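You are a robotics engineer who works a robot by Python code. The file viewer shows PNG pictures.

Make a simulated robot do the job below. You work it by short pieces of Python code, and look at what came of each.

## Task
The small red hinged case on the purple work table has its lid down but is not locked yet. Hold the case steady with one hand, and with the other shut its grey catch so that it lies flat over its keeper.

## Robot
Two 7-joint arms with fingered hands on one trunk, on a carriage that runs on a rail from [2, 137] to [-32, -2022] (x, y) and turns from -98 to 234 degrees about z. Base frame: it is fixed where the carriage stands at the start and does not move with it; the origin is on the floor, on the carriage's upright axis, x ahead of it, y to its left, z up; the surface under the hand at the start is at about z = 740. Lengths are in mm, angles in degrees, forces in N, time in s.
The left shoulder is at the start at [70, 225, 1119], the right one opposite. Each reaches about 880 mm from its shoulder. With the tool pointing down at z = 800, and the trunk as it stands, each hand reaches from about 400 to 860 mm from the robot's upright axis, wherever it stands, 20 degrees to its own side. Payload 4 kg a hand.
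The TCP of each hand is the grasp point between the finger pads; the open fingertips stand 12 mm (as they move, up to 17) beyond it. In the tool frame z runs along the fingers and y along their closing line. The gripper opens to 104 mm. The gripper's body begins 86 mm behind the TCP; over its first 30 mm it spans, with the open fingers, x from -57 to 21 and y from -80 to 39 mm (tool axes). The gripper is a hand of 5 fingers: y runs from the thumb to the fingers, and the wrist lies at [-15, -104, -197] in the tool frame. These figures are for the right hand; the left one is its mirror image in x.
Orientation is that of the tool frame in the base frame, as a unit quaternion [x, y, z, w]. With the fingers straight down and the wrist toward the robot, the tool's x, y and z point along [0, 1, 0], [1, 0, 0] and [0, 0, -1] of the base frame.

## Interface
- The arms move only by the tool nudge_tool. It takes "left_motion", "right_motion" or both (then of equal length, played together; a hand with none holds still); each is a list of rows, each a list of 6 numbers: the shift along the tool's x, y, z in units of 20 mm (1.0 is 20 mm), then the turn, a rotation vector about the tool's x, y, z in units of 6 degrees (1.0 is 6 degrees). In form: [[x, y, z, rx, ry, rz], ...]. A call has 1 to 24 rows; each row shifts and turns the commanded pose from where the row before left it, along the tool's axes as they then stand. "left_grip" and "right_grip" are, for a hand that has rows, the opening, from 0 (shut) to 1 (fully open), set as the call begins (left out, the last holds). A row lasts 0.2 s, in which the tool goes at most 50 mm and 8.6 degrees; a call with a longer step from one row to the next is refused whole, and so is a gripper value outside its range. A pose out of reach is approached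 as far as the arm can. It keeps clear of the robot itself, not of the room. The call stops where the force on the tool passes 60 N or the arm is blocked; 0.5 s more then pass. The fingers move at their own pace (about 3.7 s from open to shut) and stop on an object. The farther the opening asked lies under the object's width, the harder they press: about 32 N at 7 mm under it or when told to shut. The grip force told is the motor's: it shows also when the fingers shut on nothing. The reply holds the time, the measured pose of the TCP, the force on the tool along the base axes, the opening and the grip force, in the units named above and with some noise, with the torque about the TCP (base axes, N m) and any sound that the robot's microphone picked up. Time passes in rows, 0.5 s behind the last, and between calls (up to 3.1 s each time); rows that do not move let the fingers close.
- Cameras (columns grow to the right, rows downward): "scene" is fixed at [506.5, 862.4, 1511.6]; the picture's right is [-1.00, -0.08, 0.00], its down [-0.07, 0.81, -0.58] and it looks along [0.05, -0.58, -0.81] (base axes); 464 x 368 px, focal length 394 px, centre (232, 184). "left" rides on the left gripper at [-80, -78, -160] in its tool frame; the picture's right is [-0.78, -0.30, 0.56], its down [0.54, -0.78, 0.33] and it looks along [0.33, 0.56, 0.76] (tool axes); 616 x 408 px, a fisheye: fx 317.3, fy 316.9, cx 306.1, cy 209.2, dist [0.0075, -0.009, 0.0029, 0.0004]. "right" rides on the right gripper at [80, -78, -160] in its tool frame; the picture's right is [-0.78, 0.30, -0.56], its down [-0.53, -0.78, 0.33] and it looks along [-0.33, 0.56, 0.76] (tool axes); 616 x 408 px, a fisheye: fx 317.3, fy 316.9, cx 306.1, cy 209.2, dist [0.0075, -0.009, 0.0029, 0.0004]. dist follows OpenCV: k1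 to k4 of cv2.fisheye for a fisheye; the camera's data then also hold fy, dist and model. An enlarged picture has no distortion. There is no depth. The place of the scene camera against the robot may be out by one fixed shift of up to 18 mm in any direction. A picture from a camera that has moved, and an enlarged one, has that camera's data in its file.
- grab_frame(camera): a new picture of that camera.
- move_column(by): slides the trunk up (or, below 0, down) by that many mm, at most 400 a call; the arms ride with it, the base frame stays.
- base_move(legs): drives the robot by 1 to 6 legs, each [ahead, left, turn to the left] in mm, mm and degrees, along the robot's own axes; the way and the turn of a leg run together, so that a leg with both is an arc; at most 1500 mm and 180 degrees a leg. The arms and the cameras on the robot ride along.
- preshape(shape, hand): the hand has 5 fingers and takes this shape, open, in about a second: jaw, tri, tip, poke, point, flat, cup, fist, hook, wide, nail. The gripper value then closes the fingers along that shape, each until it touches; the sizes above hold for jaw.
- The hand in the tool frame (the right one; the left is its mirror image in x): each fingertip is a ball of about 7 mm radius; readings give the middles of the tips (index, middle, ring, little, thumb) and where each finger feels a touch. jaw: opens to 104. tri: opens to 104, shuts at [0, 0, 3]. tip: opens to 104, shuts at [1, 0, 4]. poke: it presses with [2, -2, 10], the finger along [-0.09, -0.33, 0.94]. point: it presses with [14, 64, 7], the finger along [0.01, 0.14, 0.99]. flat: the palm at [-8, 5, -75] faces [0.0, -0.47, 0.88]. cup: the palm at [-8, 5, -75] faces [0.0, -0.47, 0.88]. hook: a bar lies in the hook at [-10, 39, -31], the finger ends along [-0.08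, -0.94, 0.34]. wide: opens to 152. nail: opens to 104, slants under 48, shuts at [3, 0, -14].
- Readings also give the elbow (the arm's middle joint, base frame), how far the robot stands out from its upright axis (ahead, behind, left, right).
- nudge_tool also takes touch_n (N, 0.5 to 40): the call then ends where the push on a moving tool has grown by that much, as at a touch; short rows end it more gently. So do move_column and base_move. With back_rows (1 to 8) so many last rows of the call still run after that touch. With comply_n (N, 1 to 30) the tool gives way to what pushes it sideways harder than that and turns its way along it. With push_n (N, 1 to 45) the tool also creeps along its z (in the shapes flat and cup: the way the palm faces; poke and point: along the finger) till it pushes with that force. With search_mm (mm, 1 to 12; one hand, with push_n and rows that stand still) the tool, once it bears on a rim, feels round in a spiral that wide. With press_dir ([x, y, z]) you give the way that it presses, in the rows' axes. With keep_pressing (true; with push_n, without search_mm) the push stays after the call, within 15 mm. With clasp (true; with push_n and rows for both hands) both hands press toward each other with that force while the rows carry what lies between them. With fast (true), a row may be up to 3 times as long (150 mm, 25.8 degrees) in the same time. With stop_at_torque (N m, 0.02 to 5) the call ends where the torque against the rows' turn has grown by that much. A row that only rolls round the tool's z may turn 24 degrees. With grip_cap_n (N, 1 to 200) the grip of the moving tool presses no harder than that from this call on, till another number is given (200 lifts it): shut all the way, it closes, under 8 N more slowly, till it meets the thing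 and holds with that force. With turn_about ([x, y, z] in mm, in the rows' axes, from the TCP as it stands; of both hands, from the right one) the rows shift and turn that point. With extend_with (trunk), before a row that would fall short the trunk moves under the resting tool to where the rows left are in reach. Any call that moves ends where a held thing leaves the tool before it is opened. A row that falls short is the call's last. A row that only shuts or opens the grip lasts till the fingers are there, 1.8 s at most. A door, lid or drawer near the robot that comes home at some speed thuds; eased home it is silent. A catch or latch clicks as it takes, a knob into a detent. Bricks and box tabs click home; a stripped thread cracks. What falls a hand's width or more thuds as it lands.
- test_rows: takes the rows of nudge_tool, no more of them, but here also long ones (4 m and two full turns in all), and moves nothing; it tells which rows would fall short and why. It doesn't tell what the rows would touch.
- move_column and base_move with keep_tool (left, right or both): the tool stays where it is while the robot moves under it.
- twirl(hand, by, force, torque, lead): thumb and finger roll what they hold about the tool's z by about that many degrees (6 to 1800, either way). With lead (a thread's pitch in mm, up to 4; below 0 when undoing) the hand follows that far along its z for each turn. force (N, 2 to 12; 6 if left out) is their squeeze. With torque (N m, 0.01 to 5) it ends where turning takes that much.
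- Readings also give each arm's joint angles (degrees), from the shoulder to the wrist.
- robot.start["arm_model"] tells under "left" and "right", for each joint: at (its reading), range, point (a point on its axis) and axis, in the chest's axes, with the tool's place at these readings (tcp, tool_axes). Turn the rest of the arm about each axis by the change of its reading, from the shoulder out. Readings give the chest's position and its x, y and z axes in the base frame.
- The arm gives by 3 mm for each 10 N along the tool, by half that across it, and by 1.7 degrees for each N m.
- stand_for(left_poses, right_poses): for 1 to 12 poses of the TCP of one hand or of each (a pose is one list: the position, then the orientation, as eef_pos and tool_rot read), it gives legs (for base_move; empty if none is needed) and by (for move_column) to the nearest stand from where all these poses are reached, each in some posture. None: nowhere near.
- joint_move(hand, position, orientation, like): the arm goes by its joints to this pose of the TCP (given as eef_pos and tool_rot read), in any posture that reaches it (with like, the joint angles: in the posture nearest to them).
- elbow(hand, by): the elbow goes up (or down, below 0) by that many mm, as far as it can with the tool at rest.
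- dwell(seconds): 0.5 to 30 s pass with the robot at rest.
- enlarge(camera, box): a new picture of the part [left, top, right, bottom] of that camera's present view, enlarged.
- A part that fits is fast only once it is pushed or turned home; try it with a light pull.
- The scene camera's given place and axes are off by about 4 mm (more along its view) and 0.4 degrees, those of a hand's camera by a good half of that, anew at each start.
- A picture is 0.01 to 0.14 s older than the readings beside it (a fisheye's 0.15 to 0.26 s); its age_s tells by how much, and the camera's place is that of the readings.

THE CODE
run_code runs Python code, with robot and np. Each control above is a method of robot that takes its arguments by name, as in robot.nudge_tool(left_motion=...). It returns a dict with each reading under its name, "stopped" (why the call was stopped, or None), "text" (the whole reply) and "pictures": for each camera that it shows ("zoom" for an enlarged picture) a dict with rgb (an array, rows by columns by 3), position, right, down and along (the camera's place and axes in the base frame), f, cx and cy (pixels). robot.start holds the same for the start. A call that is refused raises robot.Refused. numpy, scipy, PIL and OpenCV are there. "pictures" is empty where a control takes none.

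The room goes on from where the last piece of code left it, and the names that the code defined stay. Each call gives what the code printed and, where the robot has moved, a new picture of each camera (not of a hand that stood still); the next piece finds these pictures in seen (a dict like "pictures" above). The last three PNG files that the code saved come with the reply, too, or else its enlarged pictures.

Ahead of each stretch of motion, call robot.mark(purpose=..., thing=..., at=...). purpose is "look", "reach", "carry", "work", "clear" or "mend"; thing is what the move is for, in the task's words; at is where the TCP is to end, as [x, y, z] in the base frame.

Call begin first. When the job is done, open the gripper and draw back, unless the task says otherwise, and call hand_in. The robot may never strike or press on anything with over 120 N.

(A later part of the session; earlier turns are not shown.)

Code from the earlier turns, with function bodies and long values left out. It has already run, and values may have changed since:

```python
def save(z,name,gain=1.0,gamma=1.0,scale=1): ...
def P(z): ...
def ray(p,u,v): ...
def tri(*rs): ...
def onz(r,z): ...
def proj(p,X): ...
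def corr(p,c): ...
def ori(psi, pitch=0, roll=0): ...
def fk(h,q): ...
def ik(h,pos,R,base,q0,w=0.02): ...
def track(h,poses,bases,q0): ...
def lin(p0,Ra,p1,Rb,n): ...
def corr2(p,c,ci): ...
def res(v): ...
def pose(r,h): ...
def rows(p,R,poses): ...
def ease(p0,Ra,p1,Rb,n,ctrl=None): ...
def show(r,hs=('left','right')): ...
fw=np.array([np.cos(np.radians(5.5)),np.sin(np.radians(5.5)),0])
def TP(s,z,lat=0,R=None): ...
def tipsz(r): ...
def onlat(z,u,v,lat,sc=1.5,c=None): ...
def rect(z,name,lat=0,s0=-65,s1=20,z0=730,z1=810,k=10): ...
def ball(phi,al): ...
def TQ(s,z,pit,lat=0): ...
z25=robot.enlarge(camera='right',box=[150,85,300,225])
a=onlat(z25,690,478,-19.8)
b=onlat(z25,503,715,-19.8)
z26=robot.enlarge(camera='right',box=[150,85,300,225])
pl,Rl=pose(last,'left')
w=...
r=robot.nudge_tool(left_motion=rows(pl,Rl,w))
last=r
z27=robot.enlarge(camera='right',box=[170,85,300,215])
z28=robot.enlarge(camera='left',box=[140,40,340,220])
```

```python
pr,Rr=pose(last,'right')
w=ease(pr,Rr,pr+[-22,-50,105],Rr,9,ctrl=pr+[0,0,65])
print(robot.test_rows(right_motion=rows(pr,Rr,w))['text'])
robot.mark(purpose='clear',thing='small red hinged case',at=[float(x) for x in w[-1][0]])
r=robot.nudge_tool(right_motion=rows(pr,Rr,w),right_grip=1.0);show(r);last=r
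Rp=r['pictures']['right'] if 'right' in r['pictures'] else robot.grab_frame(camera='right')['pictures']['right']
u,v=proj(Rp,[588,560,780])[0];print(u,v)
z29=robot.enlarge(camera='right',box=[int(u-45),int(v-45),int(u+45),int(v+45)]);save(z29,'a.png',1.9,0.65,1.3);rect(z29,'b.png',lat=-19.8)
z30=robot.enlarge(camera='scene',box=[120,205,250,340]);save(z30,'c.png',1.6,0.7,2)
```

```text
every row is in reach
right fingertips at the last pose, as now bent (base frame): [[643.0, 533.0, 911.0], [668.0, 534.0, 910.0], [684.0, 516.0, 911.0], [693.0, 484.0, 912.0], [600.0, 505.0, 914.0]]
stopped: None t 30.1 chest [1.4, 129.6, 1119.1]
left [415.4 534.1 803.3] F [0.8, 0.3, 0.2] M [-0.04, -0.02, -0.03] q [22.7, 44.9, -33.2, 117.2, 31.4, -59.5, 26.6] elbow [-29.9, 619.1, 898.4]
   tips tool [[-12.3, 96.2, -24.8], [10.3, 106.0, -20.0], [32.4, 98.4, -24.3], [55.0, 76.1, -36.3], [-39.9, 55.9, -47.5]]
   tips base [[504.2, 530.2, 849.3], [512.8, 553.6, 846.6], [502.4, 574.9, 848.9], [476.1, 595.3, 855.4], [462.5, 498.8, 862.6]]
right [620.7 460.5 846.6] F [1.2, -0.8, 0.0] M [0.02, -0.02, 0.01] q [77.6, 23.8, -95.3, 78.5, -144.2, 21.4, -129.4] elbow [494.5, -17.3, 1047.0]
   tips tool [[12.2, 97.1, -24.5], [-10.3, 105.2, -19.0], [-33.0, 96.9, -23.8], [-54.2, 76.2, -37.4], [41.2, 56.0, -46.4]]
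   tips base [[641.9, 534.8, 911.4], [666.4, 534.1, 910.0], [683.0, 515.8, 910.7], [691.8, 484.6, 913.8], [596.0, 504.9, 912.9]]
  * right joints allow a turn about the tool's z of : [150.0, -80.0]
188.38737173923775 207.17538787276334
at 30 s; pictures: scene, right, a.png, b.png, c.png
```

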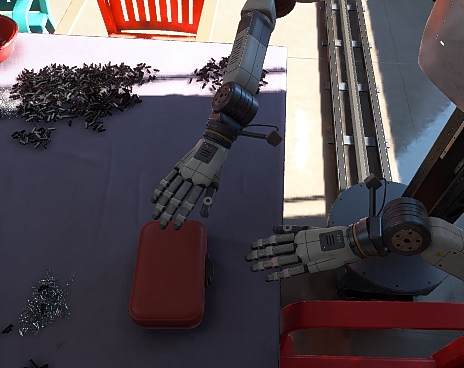

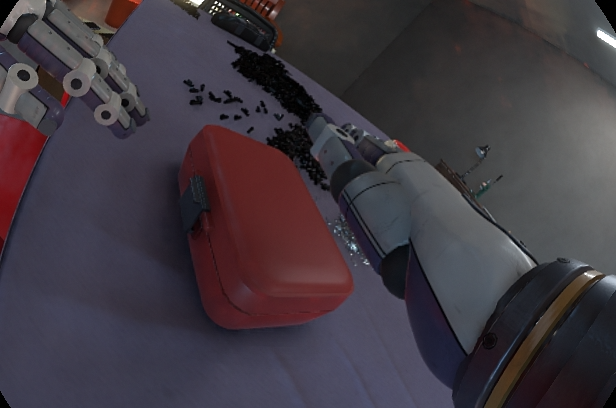

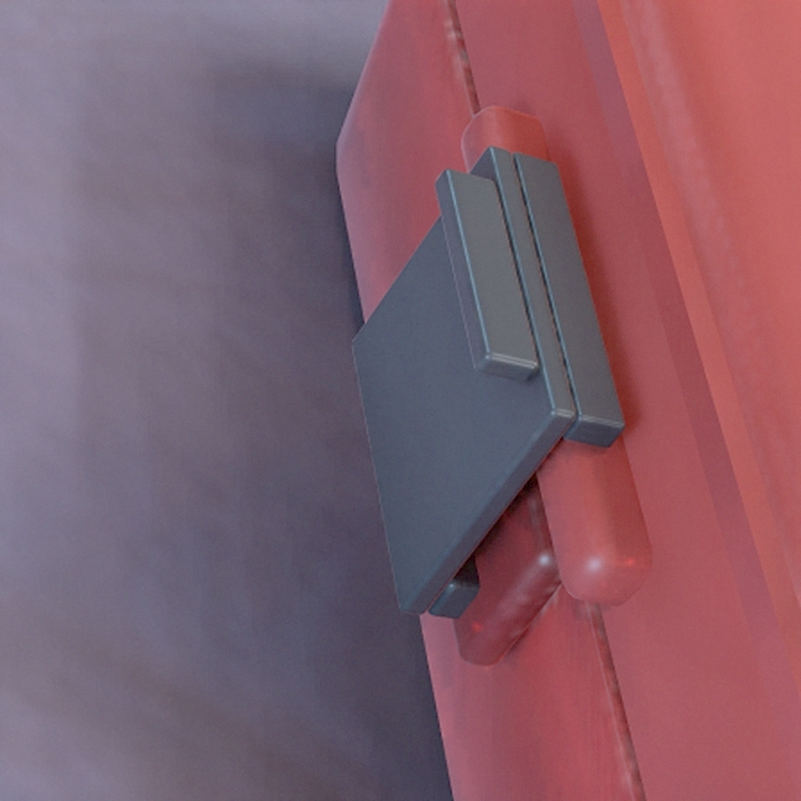

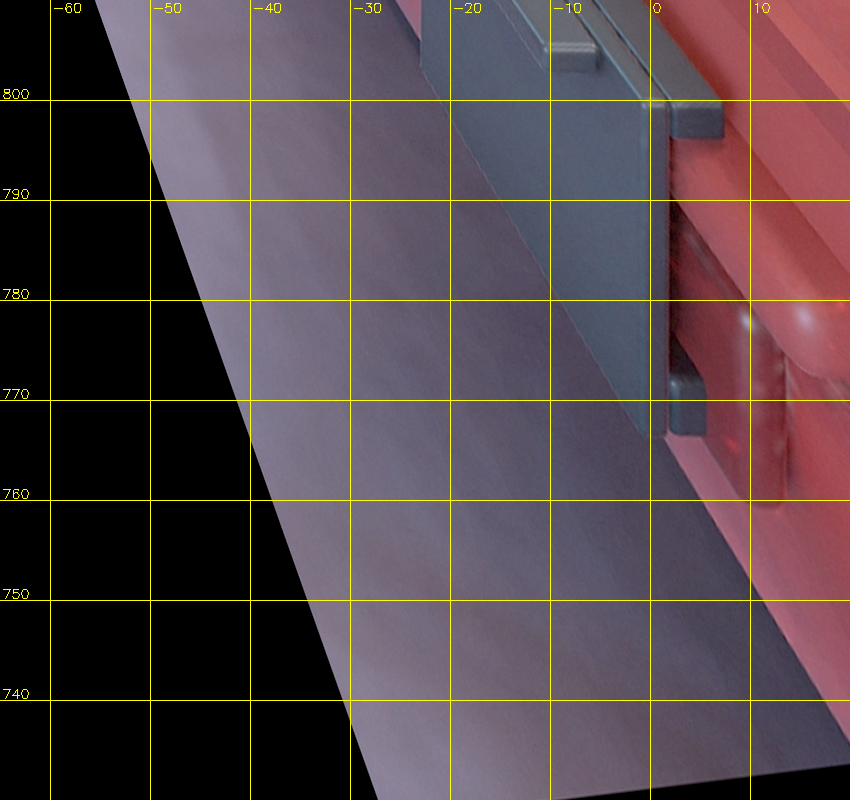

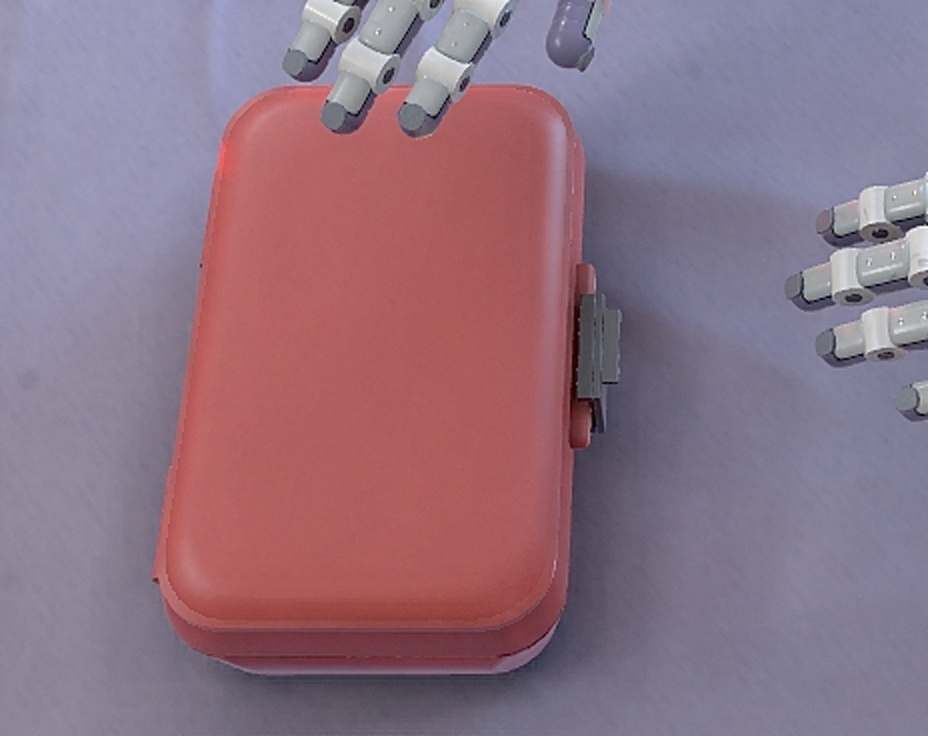

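Request:
hand_in()

```text
Handed in.
```

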